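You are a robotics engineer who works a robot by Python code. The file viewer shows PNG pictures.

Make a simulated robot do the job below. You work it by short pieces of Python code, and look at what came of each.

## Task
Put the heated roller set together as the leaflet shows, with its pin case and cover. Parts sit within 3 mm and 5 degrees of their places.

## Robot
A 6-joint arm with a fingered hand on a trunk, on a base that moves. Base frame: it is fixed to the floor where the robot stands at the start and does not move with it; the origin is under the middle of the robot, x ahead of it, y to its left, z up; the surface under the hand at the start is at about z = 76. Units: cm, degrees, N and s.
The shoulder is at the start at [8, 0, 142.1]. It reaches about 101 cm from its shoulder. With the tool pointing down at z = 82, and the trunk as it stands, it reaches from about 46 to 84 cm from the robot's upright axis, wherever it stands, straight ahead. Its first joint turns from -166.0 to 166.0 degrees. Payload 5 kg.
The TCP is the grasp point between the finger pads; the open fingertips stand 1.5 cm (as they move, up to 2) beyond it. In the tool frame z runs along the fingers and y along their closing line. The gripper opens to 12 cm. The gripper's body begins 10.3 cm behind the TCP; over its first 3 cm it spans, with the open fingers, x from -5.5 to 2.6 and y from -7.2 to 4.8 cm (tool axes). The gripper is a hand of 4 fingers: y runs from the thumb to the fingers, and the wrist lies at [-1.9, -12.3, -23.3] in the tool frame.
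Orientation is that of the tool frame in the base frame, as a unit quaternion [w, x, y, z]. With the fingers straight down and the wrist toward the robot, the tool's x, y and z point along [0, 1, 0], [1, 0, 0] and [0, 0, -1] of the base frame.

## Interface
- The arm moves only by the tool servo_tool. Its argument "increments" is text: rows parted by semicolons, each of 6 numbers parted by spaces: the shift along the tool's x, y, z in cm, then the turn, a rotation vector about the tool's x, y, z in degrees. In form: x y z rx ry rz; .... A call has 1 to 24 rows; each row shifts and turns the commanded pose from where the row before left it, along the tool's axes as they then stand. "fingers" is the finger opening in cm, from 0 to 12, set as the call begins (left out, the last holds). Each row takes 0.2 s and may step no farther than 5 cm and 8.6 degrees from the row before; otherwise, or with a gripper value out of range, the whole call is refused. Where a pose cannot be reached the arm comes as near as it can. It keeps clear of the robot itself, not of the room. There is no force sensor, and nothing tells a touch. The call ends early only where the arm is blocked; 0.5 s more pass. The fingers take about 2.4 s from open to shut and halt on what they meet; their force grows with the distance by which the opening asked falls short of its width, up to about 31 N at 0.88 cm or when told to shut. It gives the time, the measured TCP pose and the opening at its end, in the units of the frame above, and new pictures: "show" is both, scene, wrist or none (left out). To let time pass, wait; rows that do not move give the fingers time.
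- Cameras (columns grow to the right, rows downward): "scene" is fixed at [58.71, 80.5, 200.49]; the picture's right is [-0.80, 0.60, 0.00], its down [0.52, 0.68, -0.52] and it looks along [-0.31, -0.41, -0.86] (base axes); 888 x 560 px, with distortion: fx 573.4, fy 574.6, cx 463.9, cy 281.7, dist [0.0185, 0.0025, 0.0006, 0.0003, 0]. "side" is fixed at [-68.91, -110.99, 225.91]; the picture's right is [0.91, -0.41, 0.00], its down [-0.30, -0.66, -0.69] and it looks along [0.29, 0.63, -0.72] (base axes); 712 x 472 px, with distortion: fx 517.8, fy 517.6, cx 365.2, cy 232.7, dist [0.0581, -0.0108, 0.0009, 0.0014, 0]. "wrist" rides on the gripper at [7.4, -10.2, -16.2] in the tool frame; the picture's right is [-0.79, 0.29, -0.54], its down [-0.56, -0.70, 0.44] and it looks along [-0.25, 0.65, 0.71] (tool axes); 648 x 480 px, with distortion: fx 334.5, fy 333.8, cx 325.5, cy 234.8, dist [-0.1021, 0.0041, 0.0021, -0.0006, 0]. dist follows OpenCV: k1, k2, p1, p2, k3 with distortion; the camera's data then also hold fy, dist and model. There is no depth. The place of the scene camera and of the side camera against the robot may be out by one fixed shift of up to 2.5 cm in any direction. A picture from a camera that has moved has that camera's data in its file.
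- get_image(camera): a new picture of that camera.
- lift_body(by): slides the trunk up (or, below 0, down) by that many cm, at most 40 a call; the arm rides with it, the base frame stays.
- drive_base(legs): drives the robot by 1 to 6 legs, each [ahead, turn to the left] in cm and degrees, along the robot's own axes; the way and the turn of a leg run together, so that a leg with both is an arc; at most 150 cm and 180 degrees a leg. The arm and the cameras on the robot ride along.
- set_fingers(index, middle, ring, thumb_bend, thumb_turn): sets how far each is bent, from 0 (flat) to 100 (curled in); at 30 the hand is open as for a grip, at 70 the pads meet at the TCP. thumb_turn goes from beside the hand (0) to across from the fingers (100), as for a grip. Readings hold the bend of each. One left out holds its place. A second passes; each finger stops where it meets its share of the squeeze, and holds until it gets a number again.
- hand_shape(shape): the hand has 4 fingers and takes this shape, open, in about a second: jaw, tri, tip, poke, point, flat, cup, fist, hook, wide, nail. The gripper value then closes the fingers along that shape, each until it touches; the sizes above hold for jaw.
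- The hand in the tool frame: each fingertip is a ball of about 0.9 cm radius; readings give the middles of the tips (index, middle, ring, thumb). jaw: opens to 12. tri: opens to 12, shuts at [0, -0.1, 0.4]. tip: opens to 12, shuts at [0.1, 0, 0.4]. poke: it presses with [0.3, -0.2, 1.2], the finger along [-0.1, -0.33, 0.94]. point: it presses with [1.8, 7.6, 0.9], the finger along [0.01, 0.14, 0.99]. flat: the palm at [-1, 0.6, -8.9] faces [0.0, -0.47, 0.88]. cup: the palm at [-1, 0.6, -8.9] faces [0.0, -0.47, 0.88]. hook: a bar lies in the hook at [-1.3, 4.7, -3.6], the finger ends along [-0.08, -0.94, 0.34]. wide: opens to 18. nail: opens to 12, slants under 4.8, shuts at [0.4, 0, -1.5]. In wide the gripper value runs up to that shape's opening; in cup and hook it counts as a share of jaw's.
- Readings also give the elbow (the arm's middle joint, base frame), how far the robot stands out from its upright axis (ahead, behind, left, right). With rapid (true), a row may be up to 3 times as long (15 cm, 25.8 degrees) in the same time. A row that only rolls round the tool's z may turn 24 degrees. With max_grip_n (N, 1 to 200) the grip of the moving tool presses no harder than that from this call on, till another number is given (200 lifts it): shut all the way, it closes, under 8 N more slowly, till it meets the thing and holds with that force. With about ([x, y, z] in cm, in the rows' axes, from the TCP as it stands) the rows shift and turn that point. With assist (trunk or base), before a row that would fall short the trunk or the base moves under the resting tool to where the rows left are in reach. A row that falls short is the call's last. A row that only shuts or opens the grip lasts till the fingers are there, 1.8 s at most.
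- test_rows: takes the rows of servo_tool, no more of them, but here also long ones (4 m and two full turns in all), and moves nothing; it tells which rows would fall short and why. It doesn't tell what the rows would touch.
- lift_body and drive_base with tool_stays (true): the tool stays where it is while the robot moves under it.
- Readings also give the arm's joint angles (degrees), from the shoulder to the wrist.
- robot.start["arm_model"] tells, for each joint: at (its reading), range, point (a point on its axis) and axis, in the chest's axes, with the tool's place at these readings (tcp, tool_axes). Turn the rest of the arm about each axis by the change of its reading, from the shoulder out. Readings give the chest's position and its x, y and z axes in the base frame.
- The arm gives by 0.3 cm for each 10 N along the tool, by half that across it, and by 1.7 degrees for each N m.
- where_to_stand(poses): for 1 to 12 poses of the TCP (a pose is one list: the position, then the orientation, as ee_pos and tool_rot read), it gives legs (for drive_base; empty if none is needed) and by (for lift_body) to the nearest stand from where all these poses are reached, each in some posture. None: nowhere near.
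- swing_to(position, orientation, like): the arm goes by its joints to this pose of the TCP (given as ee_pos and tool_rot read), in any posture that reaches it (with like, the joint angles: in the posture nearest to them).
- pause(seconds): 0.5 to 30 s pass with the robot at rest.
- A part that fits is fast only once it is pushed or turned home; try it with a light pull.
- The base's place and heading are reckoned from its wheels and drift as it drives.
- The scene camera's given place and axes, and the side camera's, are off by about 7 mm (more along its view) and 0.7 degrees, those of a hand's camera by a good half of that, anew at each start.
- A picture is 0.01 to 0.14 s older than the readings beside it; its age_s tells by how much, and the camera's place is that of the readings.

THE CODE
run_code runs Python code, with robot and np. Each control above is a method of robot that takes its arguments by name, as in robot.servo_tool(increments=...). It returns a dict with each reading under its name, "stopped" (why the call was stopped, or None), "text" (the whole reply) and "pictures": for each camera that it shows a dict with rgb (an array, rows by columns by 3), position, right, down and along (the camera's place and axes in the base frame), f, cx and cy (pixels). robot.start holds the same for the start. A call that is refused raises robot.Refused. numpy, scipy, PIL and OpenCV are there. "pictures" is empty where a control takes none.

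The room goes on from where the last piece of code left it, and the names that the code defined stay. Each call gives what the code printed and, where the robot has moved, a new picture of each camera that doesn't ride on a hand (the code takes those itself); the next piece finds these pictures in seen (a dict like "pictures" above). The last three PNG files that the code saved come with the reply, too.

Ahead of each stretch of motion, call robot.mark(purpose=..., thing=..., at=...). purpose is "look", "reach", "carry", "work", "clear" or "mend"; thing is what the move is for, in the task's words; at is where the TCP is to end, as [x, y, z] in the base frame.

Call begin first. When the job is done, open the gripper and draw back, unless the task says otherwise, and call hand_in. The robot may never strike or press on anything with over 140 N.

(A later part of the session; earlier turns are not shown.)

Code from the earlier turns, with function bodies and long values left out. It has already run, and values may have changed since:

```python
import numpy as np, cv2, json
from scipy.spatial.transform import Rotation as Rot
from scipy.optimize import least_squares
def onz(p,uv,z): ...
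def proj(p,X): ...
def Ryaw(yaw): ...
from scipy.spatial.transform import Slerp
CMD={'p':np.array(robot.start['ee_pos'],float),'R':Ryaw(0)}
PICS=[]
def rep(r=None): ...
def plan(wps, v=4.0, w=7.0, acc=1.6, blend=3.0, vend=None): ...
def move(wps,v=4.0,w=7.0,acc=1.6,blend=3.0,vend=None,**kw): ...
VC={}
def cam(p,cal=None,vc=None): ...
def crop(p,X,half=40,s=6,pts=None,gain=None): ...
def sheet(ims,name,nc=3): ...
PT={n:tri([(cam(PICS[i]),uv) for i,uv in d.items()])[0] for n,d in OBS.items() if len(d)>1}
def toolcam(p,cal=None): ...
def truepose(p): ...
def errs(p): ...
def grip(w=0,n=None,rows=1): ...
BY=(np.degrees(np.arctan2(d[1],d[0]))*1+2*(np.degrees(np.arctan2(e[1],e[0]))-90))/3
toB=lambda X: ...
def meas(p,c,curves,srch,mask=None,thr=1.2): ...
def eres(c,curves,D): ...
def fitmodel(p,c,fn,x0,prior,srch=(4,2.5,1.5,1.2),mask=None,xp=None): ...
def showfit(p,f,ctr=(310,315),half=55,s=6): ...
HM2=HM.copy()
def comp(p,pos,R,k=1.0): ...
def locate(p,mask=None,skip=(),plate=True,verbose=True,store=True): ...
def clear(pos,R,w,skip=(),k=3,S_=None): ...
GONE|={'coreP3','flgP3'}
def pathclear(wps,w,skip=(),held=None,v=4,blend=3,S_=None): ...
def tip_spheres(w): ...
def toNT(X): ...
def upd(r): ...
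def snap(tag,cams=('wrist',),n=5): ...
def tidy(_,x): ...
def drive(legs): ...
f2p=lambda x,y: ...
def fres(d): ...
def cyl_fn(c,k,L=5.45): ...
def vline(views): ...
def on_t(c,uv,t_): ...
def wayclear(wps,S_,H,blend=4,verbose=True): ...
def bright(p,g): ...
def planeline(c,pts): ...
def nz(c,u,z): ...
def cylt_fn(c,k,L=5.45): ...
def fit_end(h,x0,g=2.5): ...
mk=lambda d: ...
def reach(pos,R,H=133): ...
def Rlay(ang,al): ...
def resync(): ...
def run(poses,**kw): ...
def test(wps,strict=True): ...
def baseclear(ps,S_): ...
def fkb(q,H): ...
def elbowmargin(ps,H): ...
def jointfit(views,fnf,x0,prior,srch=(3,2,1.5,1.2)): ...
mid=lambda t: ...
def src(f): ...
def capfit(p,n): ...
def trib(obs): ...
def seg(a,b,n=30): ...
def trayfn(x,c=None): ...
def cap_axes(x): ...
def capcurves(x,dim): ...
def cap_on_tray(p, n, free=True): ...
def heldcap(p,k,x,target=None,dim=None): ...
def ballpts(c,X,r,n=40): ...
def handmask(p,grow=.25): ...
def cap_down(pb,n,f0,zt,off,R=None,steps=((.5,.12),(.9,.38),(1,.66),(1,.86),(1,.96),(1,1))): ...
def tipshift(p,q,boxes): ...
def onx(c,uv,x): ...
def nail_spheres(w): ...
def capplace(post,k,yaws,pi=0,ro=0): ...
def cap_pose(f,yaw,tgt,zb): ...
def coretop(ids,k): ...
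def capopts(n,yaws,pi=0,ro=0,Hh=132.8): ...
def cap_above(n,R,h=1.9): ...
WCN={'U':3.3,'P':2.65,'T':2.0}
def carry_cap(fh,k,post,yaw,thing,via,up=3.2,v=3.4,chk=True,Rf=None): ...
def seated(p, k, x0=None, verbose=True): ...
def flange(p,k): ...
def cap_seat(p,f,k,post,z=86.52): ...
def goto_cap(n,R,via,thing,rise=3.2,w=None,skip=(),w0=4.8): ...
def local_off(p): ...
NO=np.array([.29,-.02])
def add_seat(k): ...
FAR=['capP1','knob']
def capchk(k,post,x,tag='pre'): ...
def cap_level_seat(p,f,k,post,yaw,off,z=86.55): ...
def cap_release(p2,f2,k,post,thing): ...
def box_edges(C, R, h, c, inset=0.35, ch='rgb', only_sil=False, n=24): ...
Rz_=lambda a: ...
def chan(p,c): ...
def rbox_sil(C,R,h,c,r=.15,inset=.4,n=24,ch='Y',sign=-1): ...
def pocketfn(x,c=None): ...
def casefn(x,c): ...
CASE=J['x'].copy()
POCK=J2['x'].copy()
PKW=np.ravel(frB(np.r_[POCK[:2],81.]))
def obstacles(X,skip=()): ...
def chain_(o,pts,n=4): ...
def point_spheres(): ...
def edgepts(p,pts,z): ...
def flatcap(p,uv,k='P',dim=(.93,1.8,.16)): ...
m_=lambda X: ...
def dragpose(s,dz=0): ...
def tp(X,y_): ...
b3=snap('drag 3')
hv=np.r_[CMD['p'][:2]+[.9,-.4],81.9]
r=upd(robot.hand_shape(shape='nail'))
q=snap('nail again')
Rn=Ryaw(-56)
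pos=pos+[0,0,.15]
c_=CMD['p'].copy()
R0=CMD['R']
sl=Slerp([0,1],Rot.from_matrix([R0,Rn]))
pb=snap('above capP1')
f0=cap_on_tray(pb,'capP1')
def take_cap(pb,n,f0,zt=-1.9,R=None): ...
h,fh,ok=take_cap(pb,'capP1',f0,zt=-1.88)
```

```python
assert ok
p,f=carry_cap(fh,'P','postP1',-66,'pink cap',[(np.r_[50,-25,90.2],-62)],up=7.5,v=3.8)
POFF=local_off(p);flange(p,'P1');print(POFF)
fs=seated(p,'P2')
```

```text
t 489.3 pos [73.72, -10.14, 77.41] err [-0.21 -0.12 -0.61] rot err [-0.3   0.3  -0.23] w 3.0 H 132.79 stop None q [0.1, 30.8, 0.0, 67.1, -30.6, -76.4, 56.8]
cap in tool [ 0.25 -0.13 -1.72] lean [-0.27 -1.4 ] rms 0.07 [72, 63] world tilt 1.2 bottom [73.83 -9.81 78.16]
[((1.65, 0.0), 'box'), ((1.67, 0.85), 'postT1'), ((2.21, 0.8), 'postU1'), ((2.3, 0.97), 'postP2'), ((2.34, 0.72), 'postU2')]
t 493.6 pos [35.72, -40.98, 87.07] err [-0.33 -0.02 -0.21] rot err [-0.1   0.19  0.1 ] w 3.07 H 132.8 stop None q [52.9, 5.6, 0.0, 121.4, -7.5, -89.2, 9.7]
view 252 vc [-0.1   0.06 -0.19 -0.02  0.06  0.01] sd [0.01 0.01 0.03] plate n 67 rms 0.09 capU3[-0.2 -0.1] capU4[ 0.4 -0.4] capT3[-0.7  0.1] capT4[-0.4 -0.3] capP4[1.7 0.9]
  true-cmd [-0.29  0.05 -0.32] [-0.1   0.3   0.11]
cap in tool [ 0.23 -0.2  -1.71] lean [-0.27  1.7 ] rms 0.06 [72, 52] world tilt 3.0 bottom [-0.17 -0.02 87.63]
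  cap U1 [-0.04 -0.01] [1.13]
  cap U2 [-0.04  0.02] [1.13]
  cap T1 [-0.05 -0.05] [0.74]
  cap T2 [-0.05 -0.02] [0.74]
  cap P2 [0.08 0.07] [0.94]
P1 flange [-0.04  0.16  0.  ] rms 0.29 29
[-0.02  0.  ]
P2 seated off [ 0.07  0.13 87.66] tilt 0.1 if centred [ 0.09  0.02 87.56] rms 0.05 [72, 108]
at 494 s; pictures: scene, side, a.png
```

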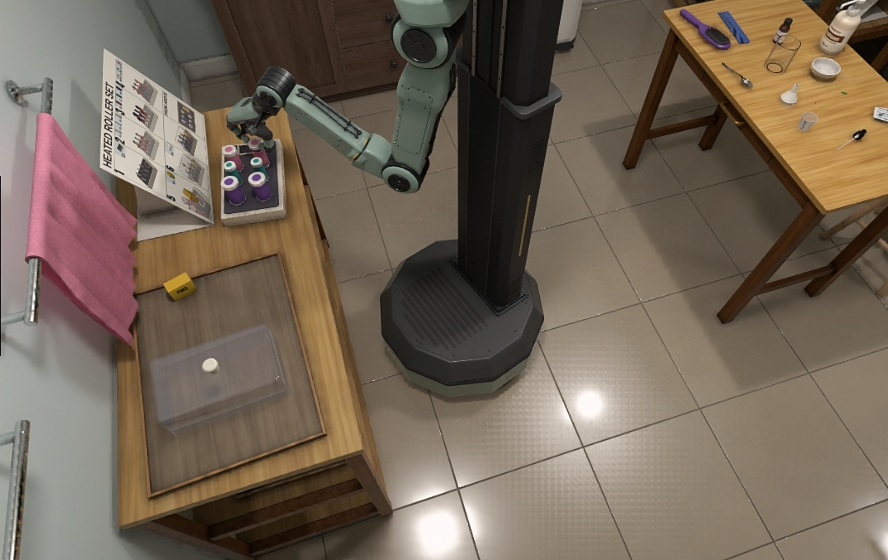

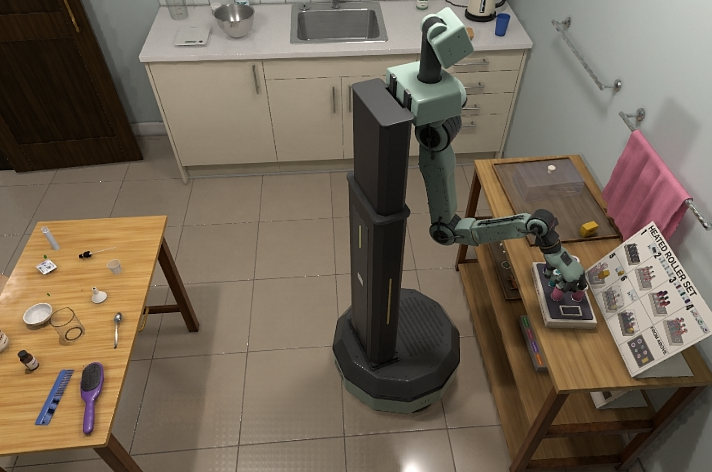

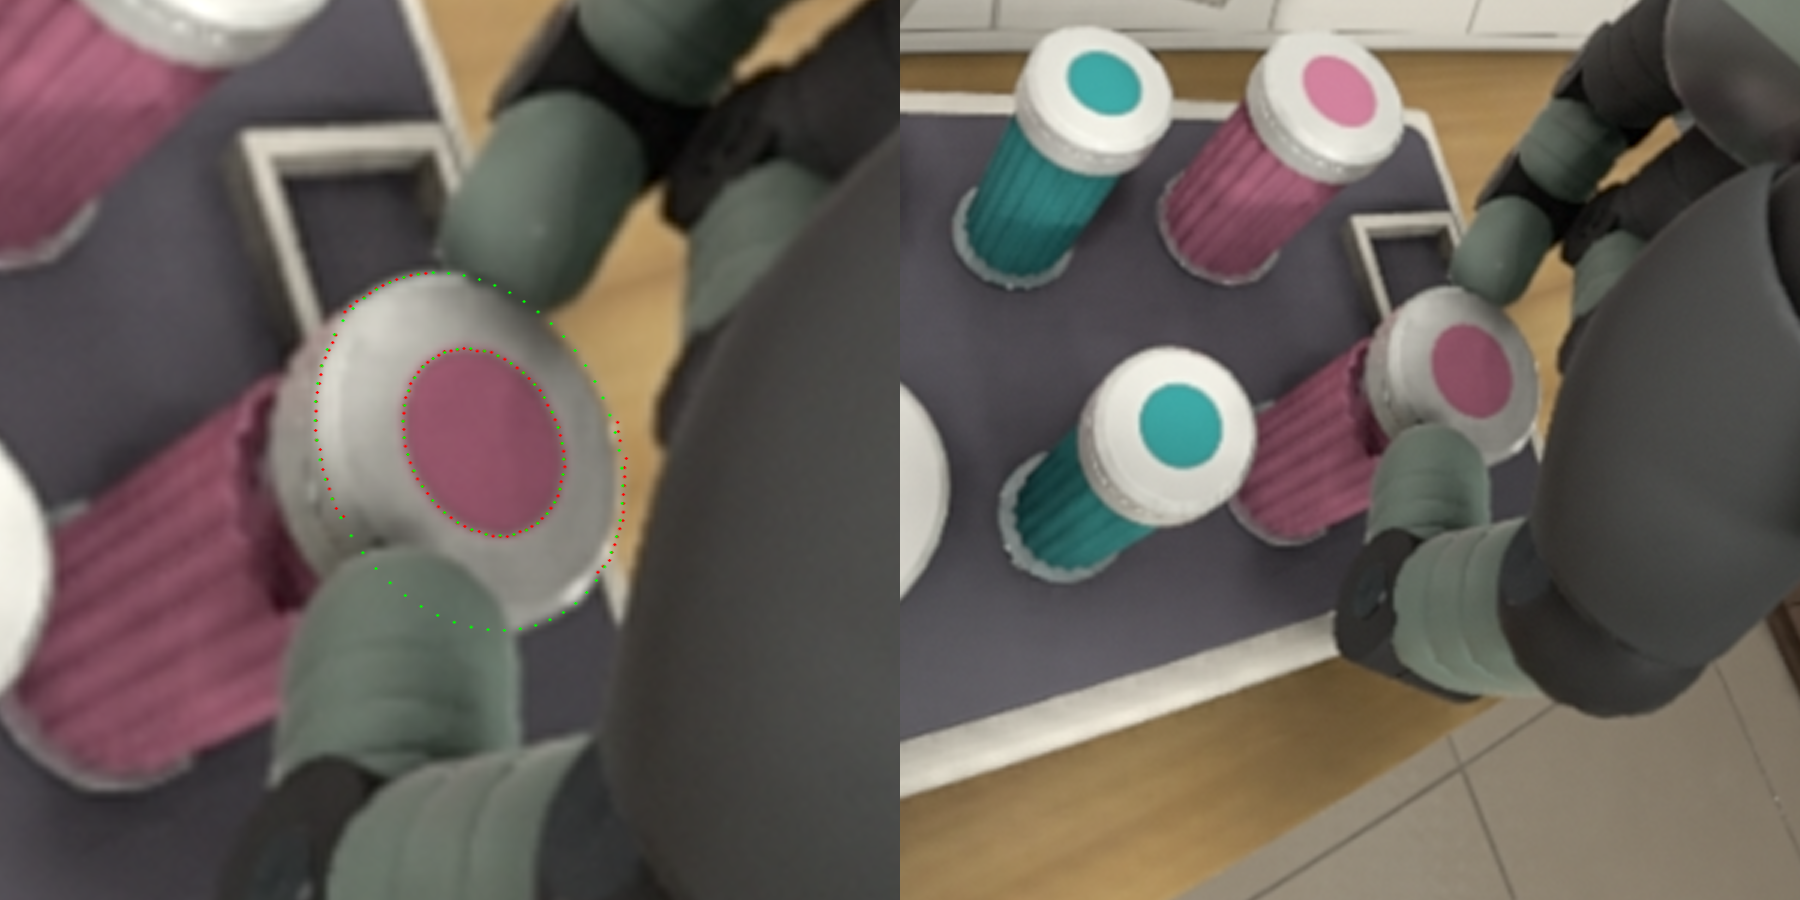

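```python
PT['capP4']=np.r_[PT['postP2'][:2]+[.07,.07],87.61]
locate(p,skip=FAR,verbose=False);f=heldcap(p,'P',f['x'],PT['postP1'])
p2,f2=cap_level_seat(p,f,'P','postP1',-66,np.array([-.02,.06]))
q,fq=cap_release(p2,f2,'P','postP1','pink cap')
```

```text
cap in tool [ 0.23 -0.2  -1.71] lean [-0.26  1.71] rms 0.06 [72, 52] world tilt 3.0 bottom [-0.17 -0.02 87.63]
t 495.0 pos [35.99, -40.87, 85.97] err [-0.19 -0.02 -0.22] rot err [-0.04  0.02 -0.37] w 3.12 H 132.8 stop None q [53.1, 6.7, 0.0, 119.0, -6.8, -90.8, 10.4]
view 253 vc [-0.15  0.01 -0.05  0.01  0.02 -0.01] sd [0.01 0.01 0.02] plate n 65 rms 0.10 capU3[-0.3  0.1] capU4[ 0.5 -0.3] capT4[-0.4 -0.1] capP4[0.2 0.4]
  true-cmd [-0.26  0.05 -0.32] [-0.14  0.14 -0.24]
cap in tool [ 0.25 -0.25 -1.85] lean [0.39 1.08] rms 0.06 [72, 50] world tilt 1.0 bottom [ 0.01  0.13 86.69]
t 496.5 pos [35.98, -40.88, 85.93] err [-0.2  -0.03 -0.26] rot err [-0.04  0.02 -0.37] w 4.17 H 132.8 stop None q [53.1, 6.6, 0.0, 119.0, -6.8, -90.7, 10.4]
cap in tool [ 0.24 -0.25 -1.86] lean [-0.07  1.33] rms 0.06 [72, 62] world tilt 0.5 bottom [ 0.    0.1  86.65]
[[ 0.3   2.98 -1.5 ]
 [ 0.2  -3.12 -1.63]]
at 497 s; pictures: scene, side, a.png
```

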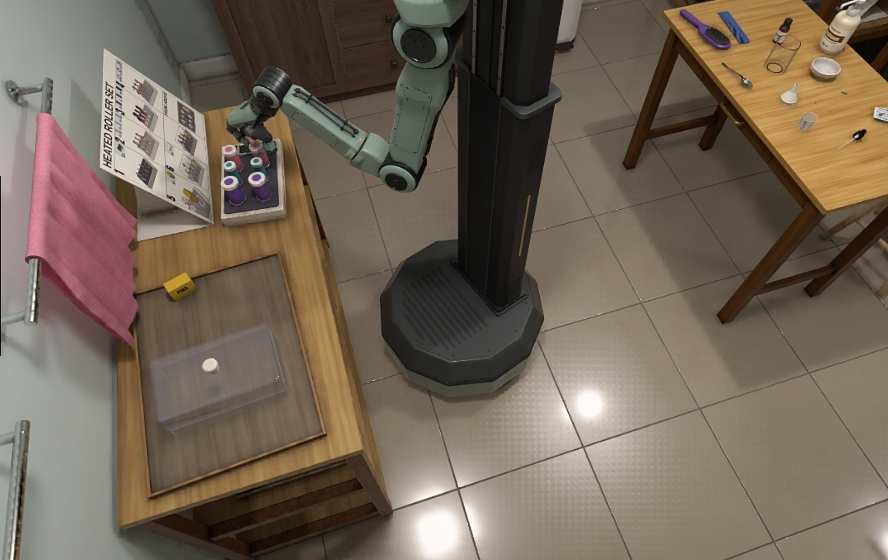

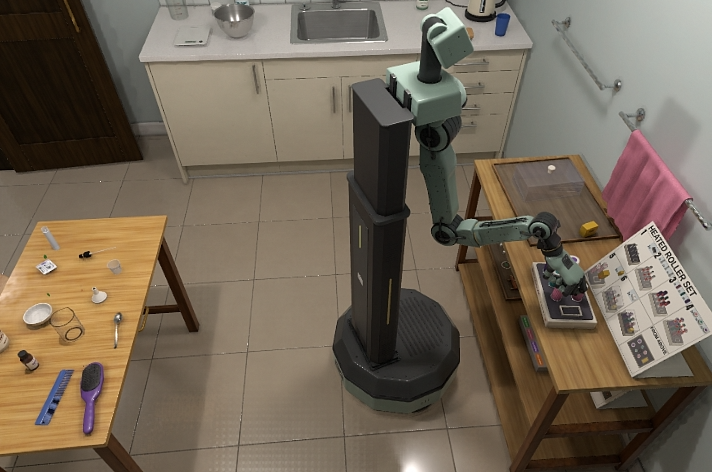

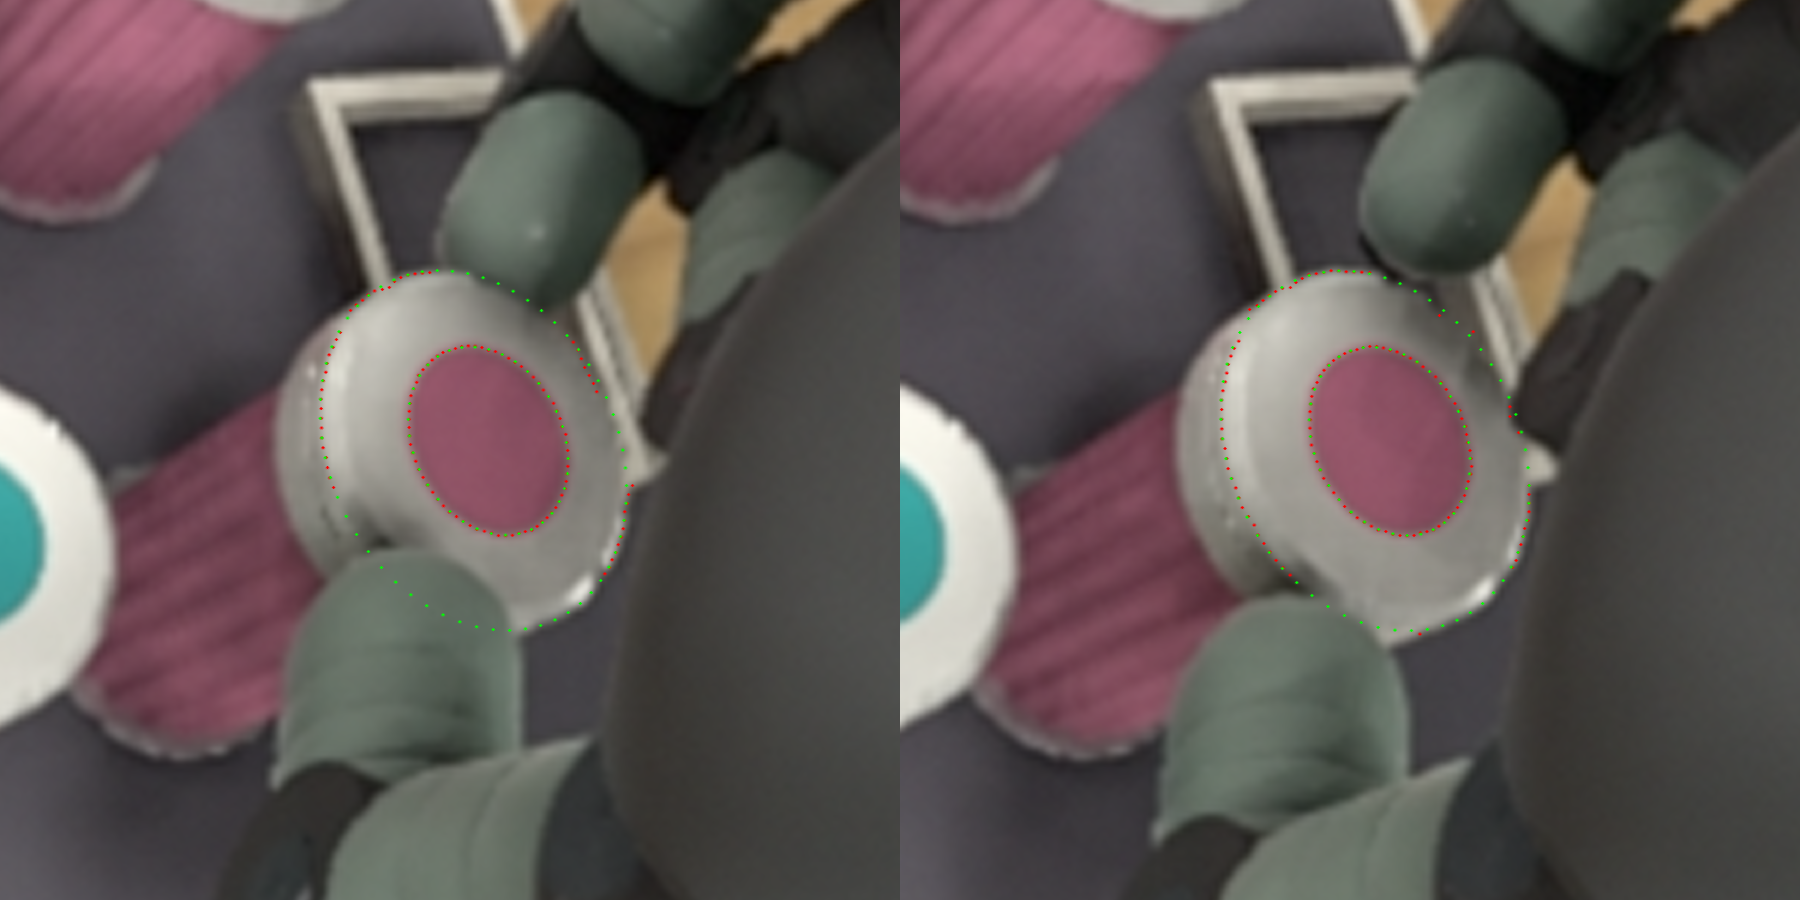

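```python
add_seat('P1');PT['capP3']=np.r_[PT['postP1'][:2]+[0,.07],87.61]
Rk=Ryaw(CASE[2]);KC=np.r_[CASE[:2],76.92+CASE[5]]
GZ=1.6 # grip depth under the top
def case_tcp(C,R): return C+[0,0,CASE[5]-GZ]-R@[0,0,.43]
g=case_tcp(KC,Rk);print(g,clear(g,Rk,6.5,['box'],3),reach(g,Rk,132.8))
Rp=Ryaw(BY if abs(BY)>1 else np.degrees(BY));gp=case_tcp(np.r_[PKW[:2],80.5+CASE[5]],Rp);print(gp,clear(gp,Rp,6.5,['box'],3),reach(gp,Rp,132.8),reach(gp+[0,0,8],Rp,132.8))
hv=g+[-3.2,.3,5.6];print(clear(hv-[0,0,1],Rk,12,[],3))
c_=CMD['p'].copy();R0=CMD['R']
wps=[(c_+[0,0,3.8],R0),(np.r_[52,-27,89.8],-30),(hv,Rk)]
pathclear(wps,0,['postP1'],S_=nail_spheres(4.2));test(wps+[(g,Rk)])
robot.mark(purpose='reach',thing='pin case',at=tidy(0,g))
ps=[(c_+[0,0,.5],R0)];CMD['p']=ps[0][0];ps+=plan(wps,v=4,acc=1.4,blend=3);CMD['p']=c_
run(ps)
r=upd(robot.hand_shape(shape='tri'));rep();print(r['fingertips'])
pb=snap('above case');locate(pb,plate=False)
c=cam(pb);sheet([crop(pb,(320,280),150,4,[proj(c,np.vstack([cv[0] for cv in casefn(CASE,c)]))])],'a.png',1)
```

```text
[ 69.81 -18.17  80.38] [(2.11, 'rim'), (2.3, 'towel'), (9.6, 'wall')] el81 w-71
[ 36.62 -47.42  83.96] [(2.19, 'postP2'), (3.19, 'postP1'), (7.97, 'postT2')] el100 w-88 el107 w-99
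[(2.2, 'box'), (3.38, 'towel'), (6.05, 'rim')]
[((1.91, 0.0), 'postP2'), ((1.97, 0.0), 'postT1'), ((2.69, 0.38), 'postU2'), ((2.72, 0.24), 'postT2'), ((2.83, 0.31), 'postU1')]
t 499.8 pos [66.33, -17.97, 85.5] err [-0.28 -0.1  -0.48] rot err [-0.16  0.49 -0.13] w 4.17 H 132.8 stop None q [21.7, 22.8, 0.0, 94.5, 12.7, -82.8, -19.6]
t 500.7 pos [66.32, -17.98, 85.49] err [-0.29 -0.11 -0.49] rot err [-0.24  0.41 -0.13] w 10.78 H 132.8 stop None q [21.7, 22.8, 0.0, 94.5, 12.7, -82.8, -19.5]
[[1.16, 6.77, 0.42], [-1.23, 6.06, 0.35], [-3.32, -0.77, -6.48], [0.17, -6.69, 0.32]]
view 255 vc [0. 0. 0. 0. 0. 0.] sd [0.08 0.08 0.08] plate n 0 rms 0.00 
  true-cmd [-0.28 -0.03 -0.31] [-0.18  0.41 -0.18]
at 501 s; pictures: scene, side, a.png
```

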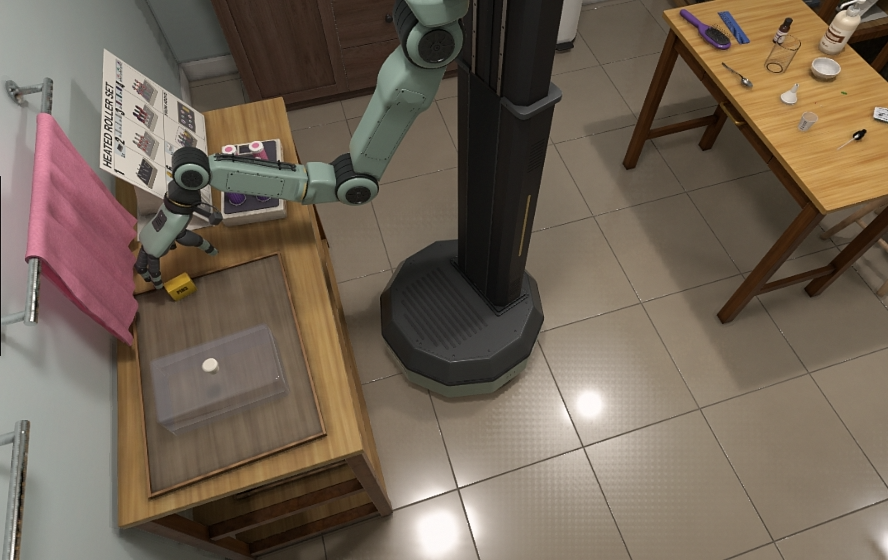

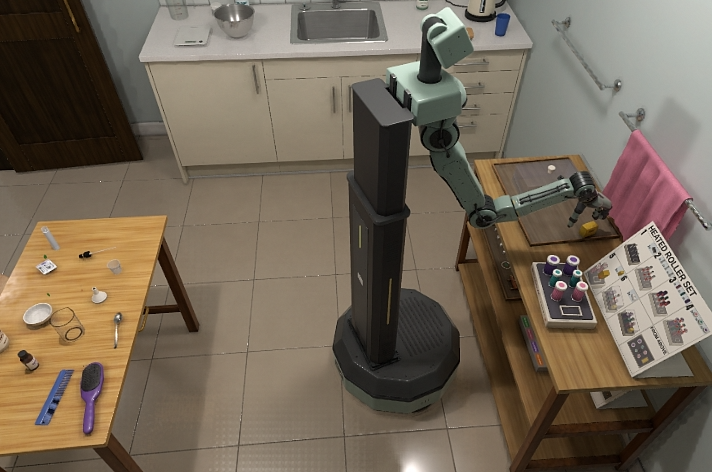

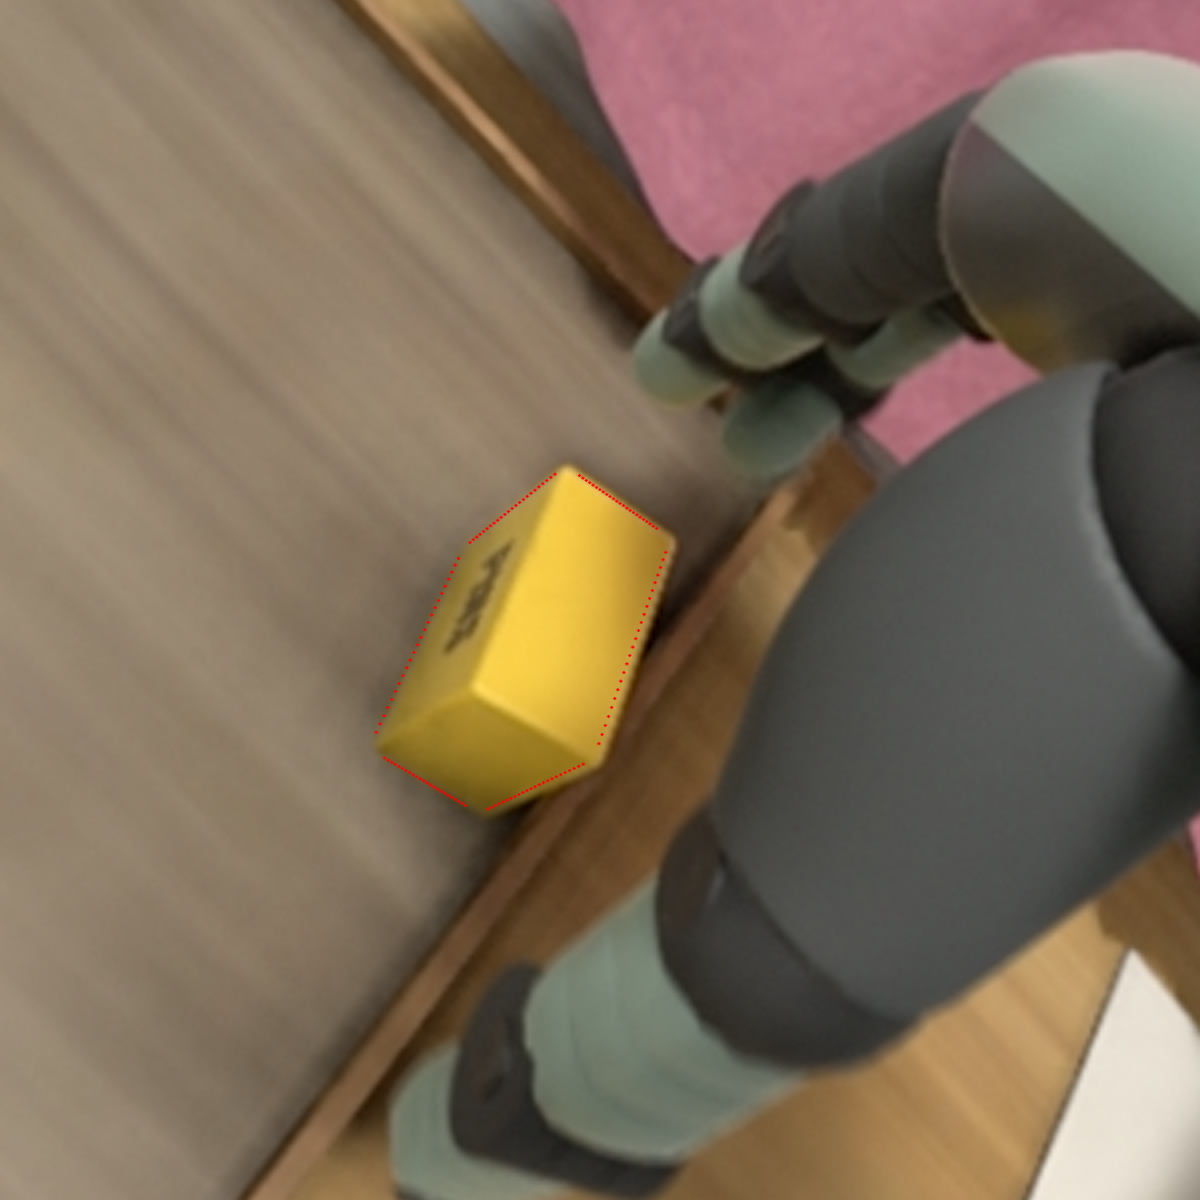

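```python
HK=CASE[3:6].copy();RK=.12
def case_curves(C,R,c):
    o=rbox_sil(C,R,HK,c,RK,ch='rgb',sign=0)
    v=R.T@(c['position']-C);vis=lambda ax,s:s*v[ax]>HK[ax]
    for ax in range(2):   # top edges between two seen faces
        a=1-ax
        for sa in(-1,1):
            if vis(a,sa) and vis(2,1):
                P_=np.zeros((24,3));P_[:,ax]=np.linspace(-HK[ax]+.4,HK[ax]-.4,24);P_[:,a]=sa*(HK[a]-.03);P_[:,2]=HK[2]-.05
                D=np.zeros(3);D[2]=-.1;o.append((C+P_@R.T,C+(P_+D)@R.T,-1,'L',.35))
    return o
def trimask(p,grow=.3):
    c=toolcam(p);t=p['tips'];m=np.zeros((480,648),np.uint8)
    def ball(X,r):
        uv=proj(c,X)[0];cv2.circle(m,tuple(int(round(z)) for z in uv),int(round((r+grow)*340/((X-c['position'])@c['along']))),1,-1)
    s=-t[3][1];K1=np.array([0,-(3.05+.85*(s-1.85)),-2.15]);K2=np.array([0,-(4.4+.33*(s-1.85)),-6.2]);K3=np.array([0,-4,-9.5])
    for u in np.linspace(0,1,8): ball(t[3]*(1-u)+u*K1,1.0);ball(K1*(1-u)+u*K2,1.05+.45*u);ball(K2*(1-u)+u*K3,1.6+.5*u)
    return m
def case_on_tray(p,x0):
    c=cam(p);f=fitmodel(p,c,lambda y:case_curves(np.r_[y[:2],76.92+HK[2]],Rz_(y[2]),c),x0,np.array([1,1,10.]),mask=trimask(p))
    f['C']=np.r_[f['x'][:2],76.92+HK[2]];f['R']=Rz_(f['x'][2]);a_,Rr=truepose(p);f['tC']=Rr.T@(f['C']-a_);f['tR']=Rr.T@f['R']
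    print('case',f['x'],'rms %.2f'%f['rms'],f['n'],'in tool',f['tC'],'turn',np.degrees(Rot.from_matrix(f['tR']@Ryaw(0)).as_rotvec()));return f
RT0=Ryaw(0).T
def heldcase(p,tC,tR,target=None):
    c=toolcam(p);RR=lambda y:Rot.from_rotvec(np.radians(y[3:])).as_matrix()@tR
    f=fitmodel(p,c,lambda y:case_curves(y[:3],RR(y),c),np.r_[tC,0,0,0],np.array([.5,.5,.15,10,10,10.]),mask=trimask(p))
    f['tC']=f['x'][:3];f['tR']=RR(f['x']);a_,Rr=truepose(p);f['C']=a_+Rr@f['tC'];f['R']=Rr@f['tR'];f['B']=f['C']-f['R'][:,2]*HK[2]
    e=Rot.from_matrix(f['R']).as_euler('zyx',degrees=True)
    print('case in tool',f['tC'],'turn',np.degrees(Rot.from_matrix(f['tR']@Ryaw(0)).as_rotvec()),'rms %.2f'%f['rms'],f['n'],'world ypr',e,'bottom',f['B'],*(['in B',np.ravel(toB(f['B']))-np.r_[POCK[:2],0]] if target else []));return f
fk0=case_on_tray(pb,CASE[:3])
Rk=Ryaw(fk0['x'][2]);g=case_tcp(fk0['C'],Rk)-Rk@[0,.03,0];pos,R2=comp(pb,g,Rk);pos=pos+[0,0,.08]
c_=CMD['p'].copy()
run([(c_+(pos-c_)*[a_,a_,b_],R2) for a_,b_ in((.06,0),(.22,.03),(.45,.1),(.7,.2),(.9,.33),(1,.5),(1,.68),(1,.85),(1,.96),(1,1))],fingers=6.6)
a=snap('at case');locate(a,plate=False,verbose=False);fk1=case_on_tray(a,fk0['x']);fk2=heldcase(a,fk1['tC'],fk1['tR']);print(a['tips'])
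sheet([showfit(pb,fk0,(310,290),90,5),showfit(a,fk1,(310,310),90,5)],'a.png',2)
```

```text
case [ 69.87 -18.37   2.9 ] rms 0.32 [17, 10, 20, 24, 24, 23, 3, 11] in tool [-0.4   3.59  6.41] turn [-0.41  0.17 -3.73]
t 505.3 pos [69.85, -18.59, 80.31] err [-0.27 -0.24 -0.47] rot err [-0.34  0.24  0.19] w 6.44 H 132.8 stop None q [21.7, 26.0, 0.0, 80.0, 15.9, -72.3, -26.0]
case [ 69.85 -18.44   0.36] rms 0.22 [14, 21, 14, 20, 0, 23, 12, 6] in tool [ 0.18 -0.05  1.07] turn [0.01 0.08 2.91]
case in tool [ 0.21 -0.1   1.01] turn [-1.28 -0.82  3.  ] rms 0.17 [16, 24, 14, 20, 0, 24, 23, 15] world ypr [ 0.26 -1.32 -0.86] bottom [ 69.85 -18.45  76.98]
[[ 1.07  4.11  0.51]
 [-1.14  4.19  0.48]
 [-3.32 -0.77 -6.48]
 [ 0.   -4.3   0.26]]
at 505 s; pictures: scene, side, a.png
```

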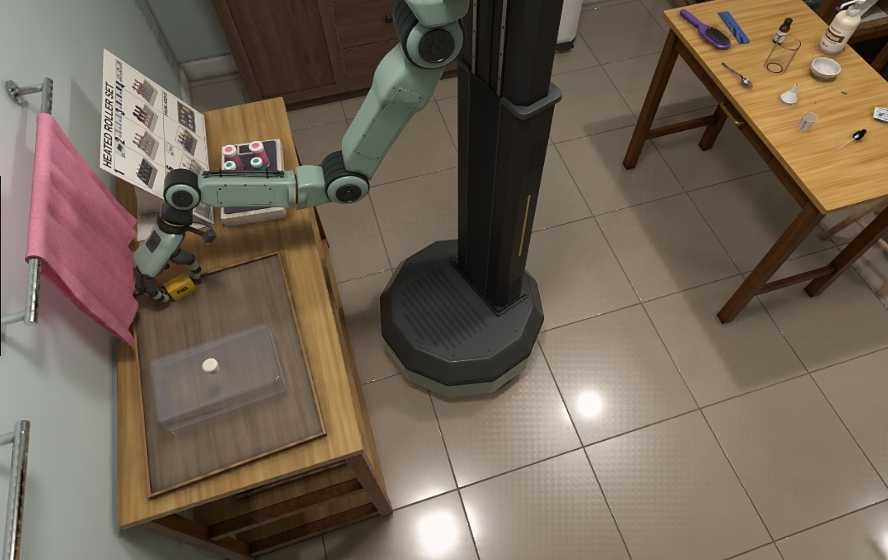

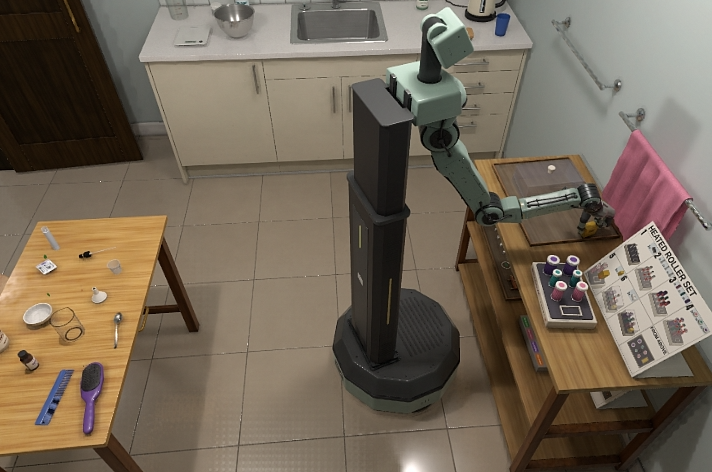

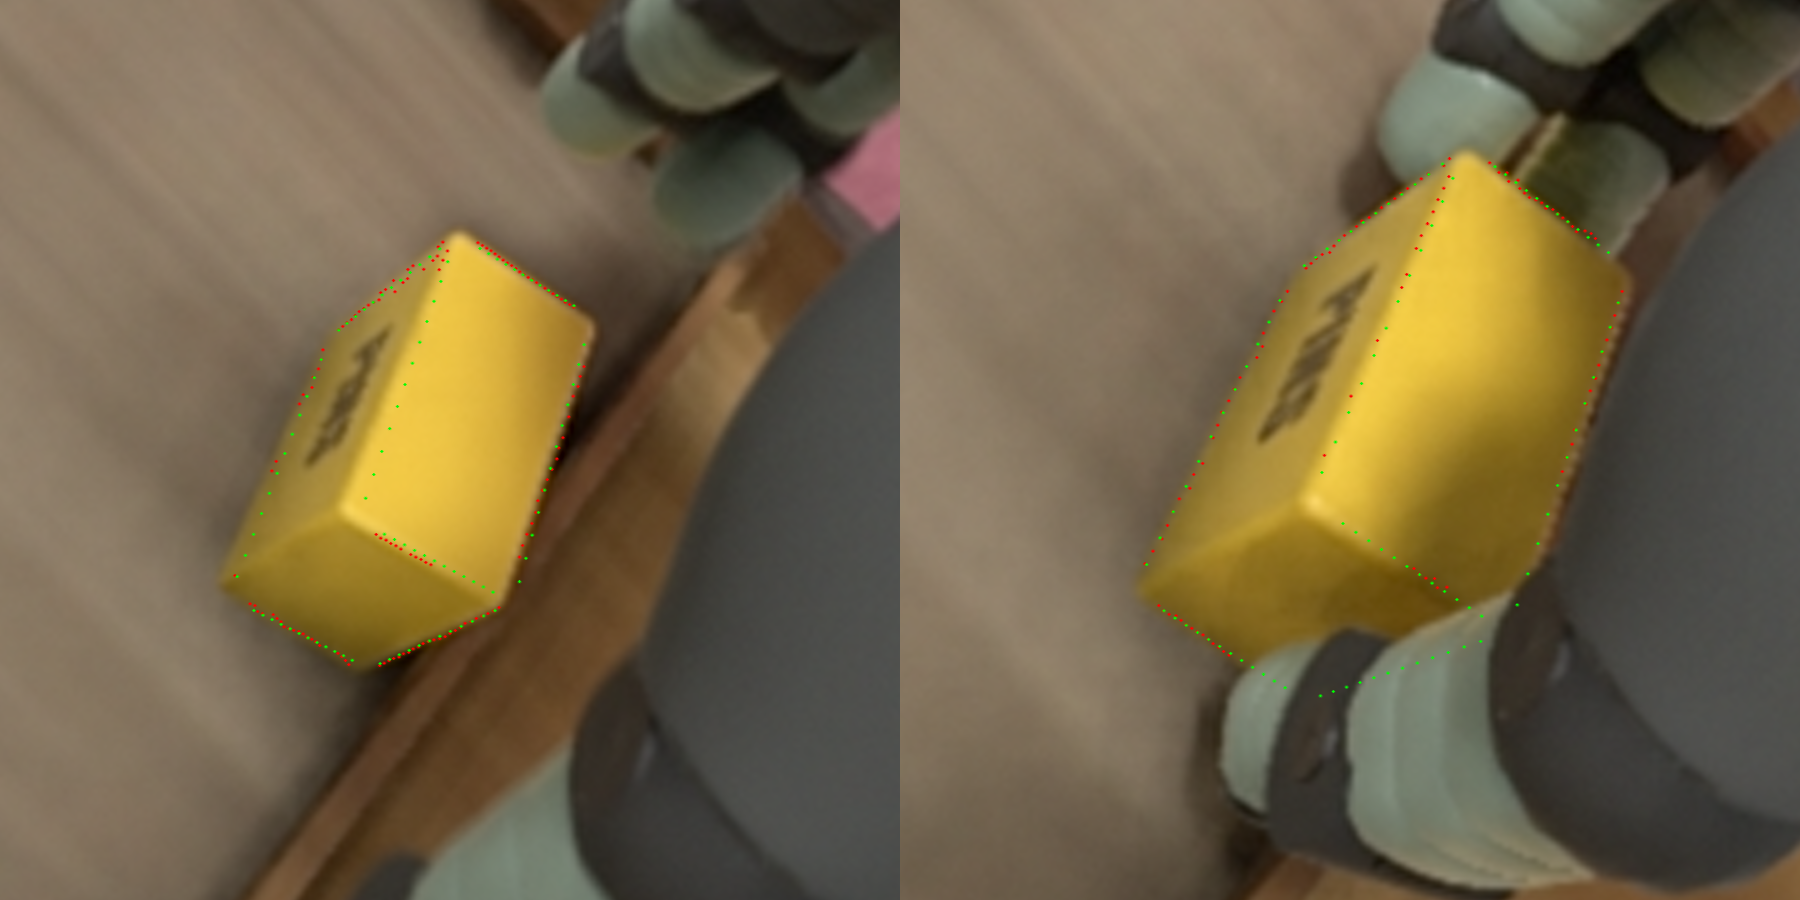

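```python
def case_curves2(C,R,c,h,bias,dz,r=.12):
    o=[]
    for X,Xo,s_,ch,w in rbox_sil(C,R,h,c,r,ch='Y',sign=-1):
        k=((X-c['position'])@c['along'])[:,None]/334*bias/.1;o.append((X+(Xo-X)*k,Xo+(Xo-X)*k,s_,ch,w))
    v=R.T@(c['position']-C);vis=lambda ax,s:s*v[ax]>h[ax]
    for ax in range(2):
        a=1-ax
        for sa in(-1,1):
            if vis(a,sa) and vis(2,1):
                P_=np.zeros((24,3));P_[:,ax]=np.linspace(-h[ax]+.4,h[ax]-.4,24);P_[:,a]=sa*(h[a]-.015);P_[:,2]=h[2]-dz
                D=np.zeros(3);D[2]=-.1;o.append((C+P_@R.T,C+(P_+D)@R.T,-1,'L',.6))
    return o
ids=(218,126,173,175,130,255,256);ms=[(HM2>0).astype(np.uint8)]*5+[trimask(pb),trimask(a)]
vs=[(PICS[i],cam(PICS[i]),m_) for i,m_ in zip(ids,ms)]
def fnv(j):
    return lambda x,c:case_curves2(np.r_[x[:2]+x[8+2*j:10+2*j],76.92+x[5]],Rz_(x[2]),c,x[3:6],x[6],x[7])
x=np.r_[69.83,-18.2,-.66,2.75,1.42,2.3,.5,.08,np.zeros(14)];x[8+10:8+14]=[0,-.12,0,-.2];x0=x.copy();pr=np.r_[1,1,10,1,1,1,3,.1,[.05]*10,[.3]*4]
for s_ in(3,2,1.5,1.2):
    Ds=[meas(p_,c_,fnv(j)(x,c_),s_,m_) for j,(p_,c_,m_) in enumerate(vs)]
    s=least_squares(lambda y:np.concatenate([eres(c_,fnv(j)(y,c_),D) for j,((p_,c_,m_),D) in enumerate(zip(vs,Ds))]+[(y-x0)/pr*.3]),x,loss='cauchy',f_scale=.15*s_+.1);x=s.x
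print(x[:8],x[8:].reshape(-1,2),np.sqrt(np.median(s.fun**2)))
ims=[crop(p_,np.r_[x[:2],79],75,4,[np.vstack([d[1] for d in D]),np.vstack([proj(c_,cv[0][::2]) for cv in fnv(j)(x,c_)])]) for j,((p_,c_,m_),D) in enumerate(zip(vs,Ds))]
sheet(ims[:3]+ims[4:],'a.png',3);XK=x.copy()
```

```text
[ 69.86 -18.21  -0.15   2.74   1.39   2.32   0.76   0.29] [[ 0.01 -0.01]
 [-0.01  0.02]
 [ 0.01 -0.01]
 [ 0.01 -0.01]
 [-0.02  0.02]
 [ 0.02 -0.02]
 [-0.   -0.23]] 0.17902540366599126
at 505 s; pictures: a.png
```

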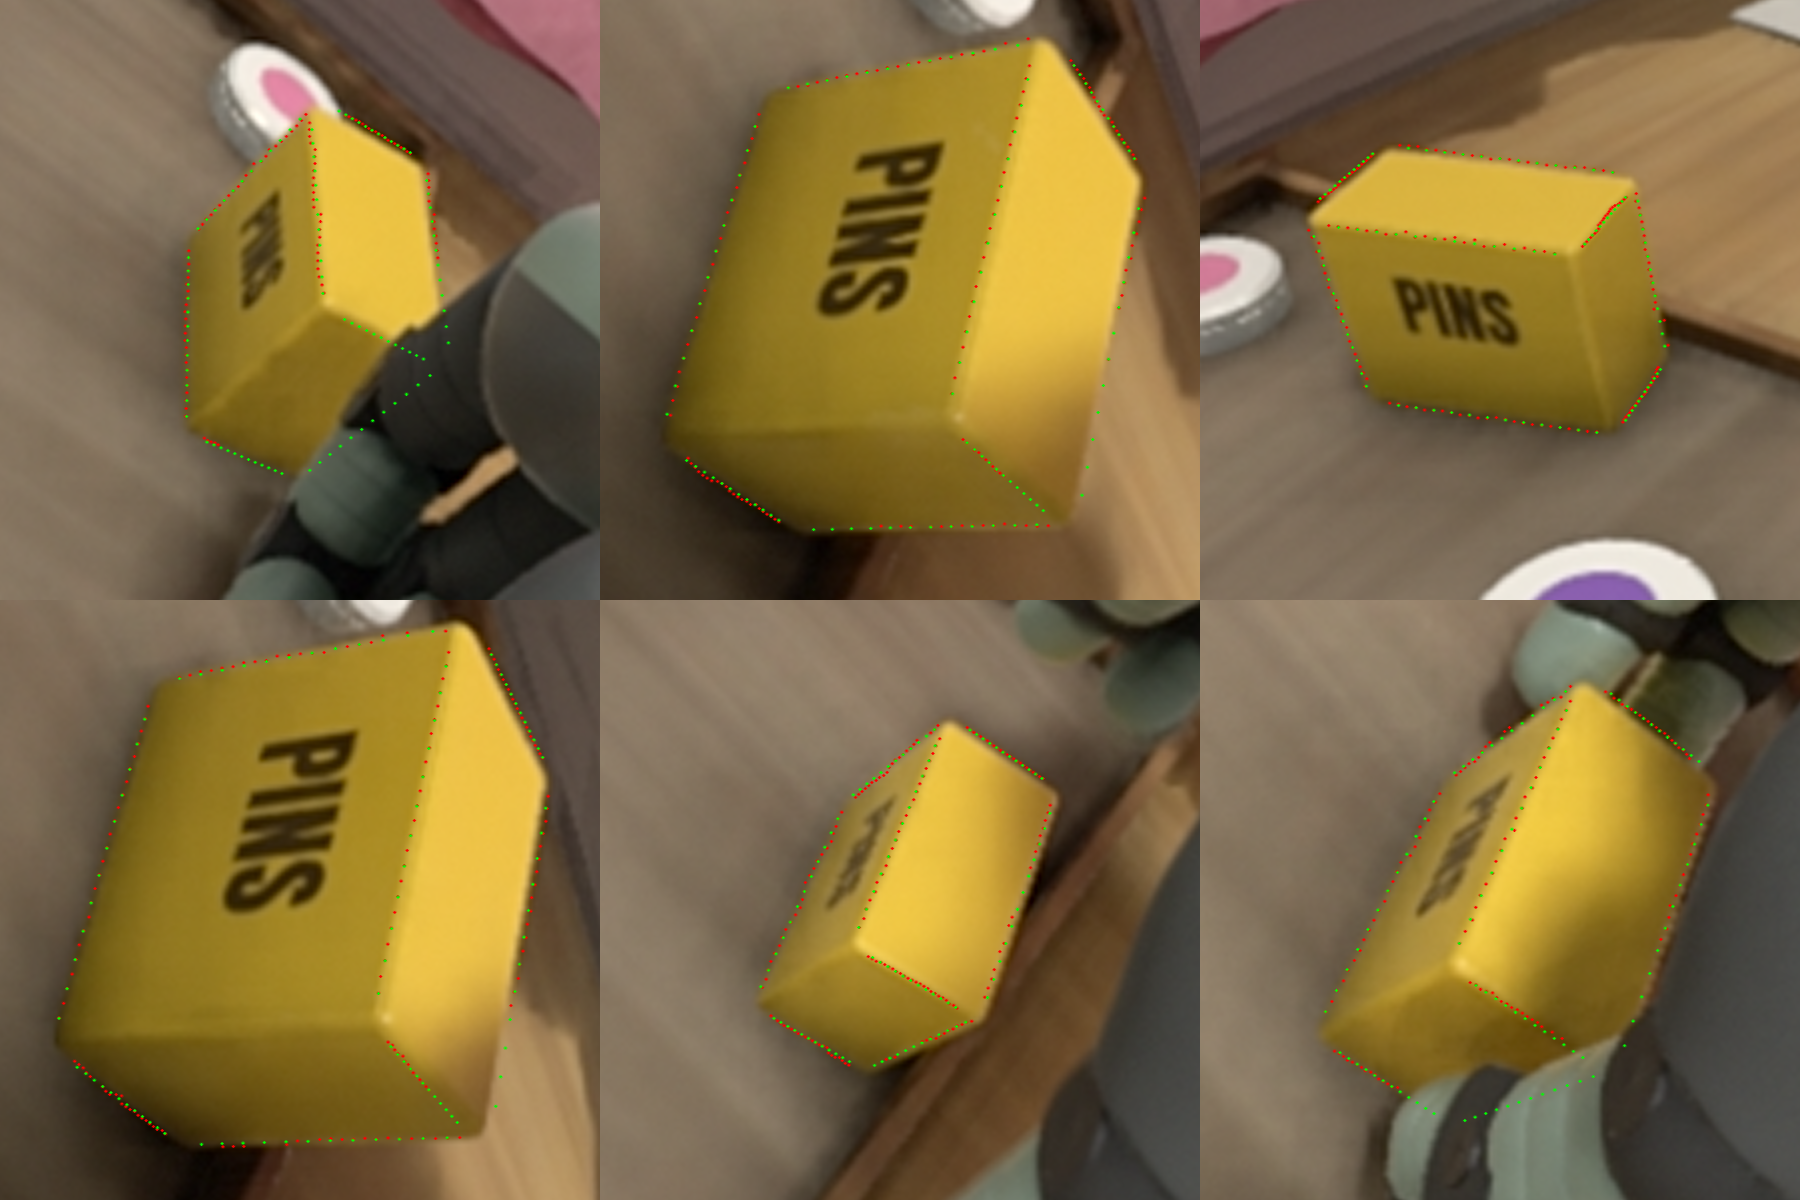

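```python
HK=np.array([2.74,1.41,2.31]);CASE[5]=2.31
def case_curves(C,R,c): return case_curves2(C,R,c,HK,.7,.25)
Rk=Ryaw(-.3);g=case_tcp(np.r_[69.86,-18.43,76.92+HK[2]],Rk)-Rk@[0,.0,0];pos,R2=comp(a,g,Rk)
move([(pos,R2)],v=1,w=2,acc=.6)
a=snap('at case b');locate(a,plate=False,verbose=False);fk1=case_on_tray(a,np.r_[69.86,-18.35,-.3]);fk2=heldcase(a,fk1['tC'],fk1['tR'])
assert abs(fk1['tC'][0])<.15 and abs(fk1['tC'][1])<.3
grip(4.9,6)
h=snap('held case');VC[h['id']]=VC[a['id']];fk3=heldcase(h,fk2['tC'],fk2['tR'])
sheet([showfit(a,fk2,(310,310),90,5),showfit(h,fk3,(310,310),90,5)],'a.png',2)
```

```text
t 506.1 pos [69.84, -18.35, 80.3] err [-0.23 -0.19 -0.53] rot err [-0.26  0.23  0.19] w 6.44 H 132.79 stop None q [20.9, 25.3, 0.0, 81.1, 13.4, -71.6, -21.5]
case [ 69.95 -18.23   0.52] rms 0.25 [14, 23, 10, 24, 0, 21, 24, 11] in tool [ 0.03 -0.04  1.14] turn [ 0.17 -0.01 -0.99]
case in tool [ 0.05 -0.1   1.07] turn [ 0.78 -0.55 -0.78] rms 0.21 [14, 24, 10, 24, 0, 24, 22, 11] world ypr [ 0.31  0.61 -0.54] bottom [ 69.86 -18.23  76.99]
t 507.4 pos [69.84, -18.36, 80.29] err [-0.23 -0.2  -0.54] rot err [-0.26  0.23  0.19] w 5.13 H 132.8 stop None q [20.9, 25.3, 0.0, 81.0, 13.4, -71.6, -21.6]
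[[1.2, 3.48, 0.44], [-1.13, 3.49, 0.5], [-3.32, -0.78, -7.21], [-0.03, -3.63, 0.34]]
case in tool [ 0.07 -0.1   1.05] turn [ 0.85 -0.71 -0.53] rms 0.23 [13, 24, 10, 23, 0, 22, 22, 8] world ypr [ 0.12  0.7  -0.74] bottom [ 69.87 -18.23  77.  ]
at 507 s; pictures: scene, side, a.png
```

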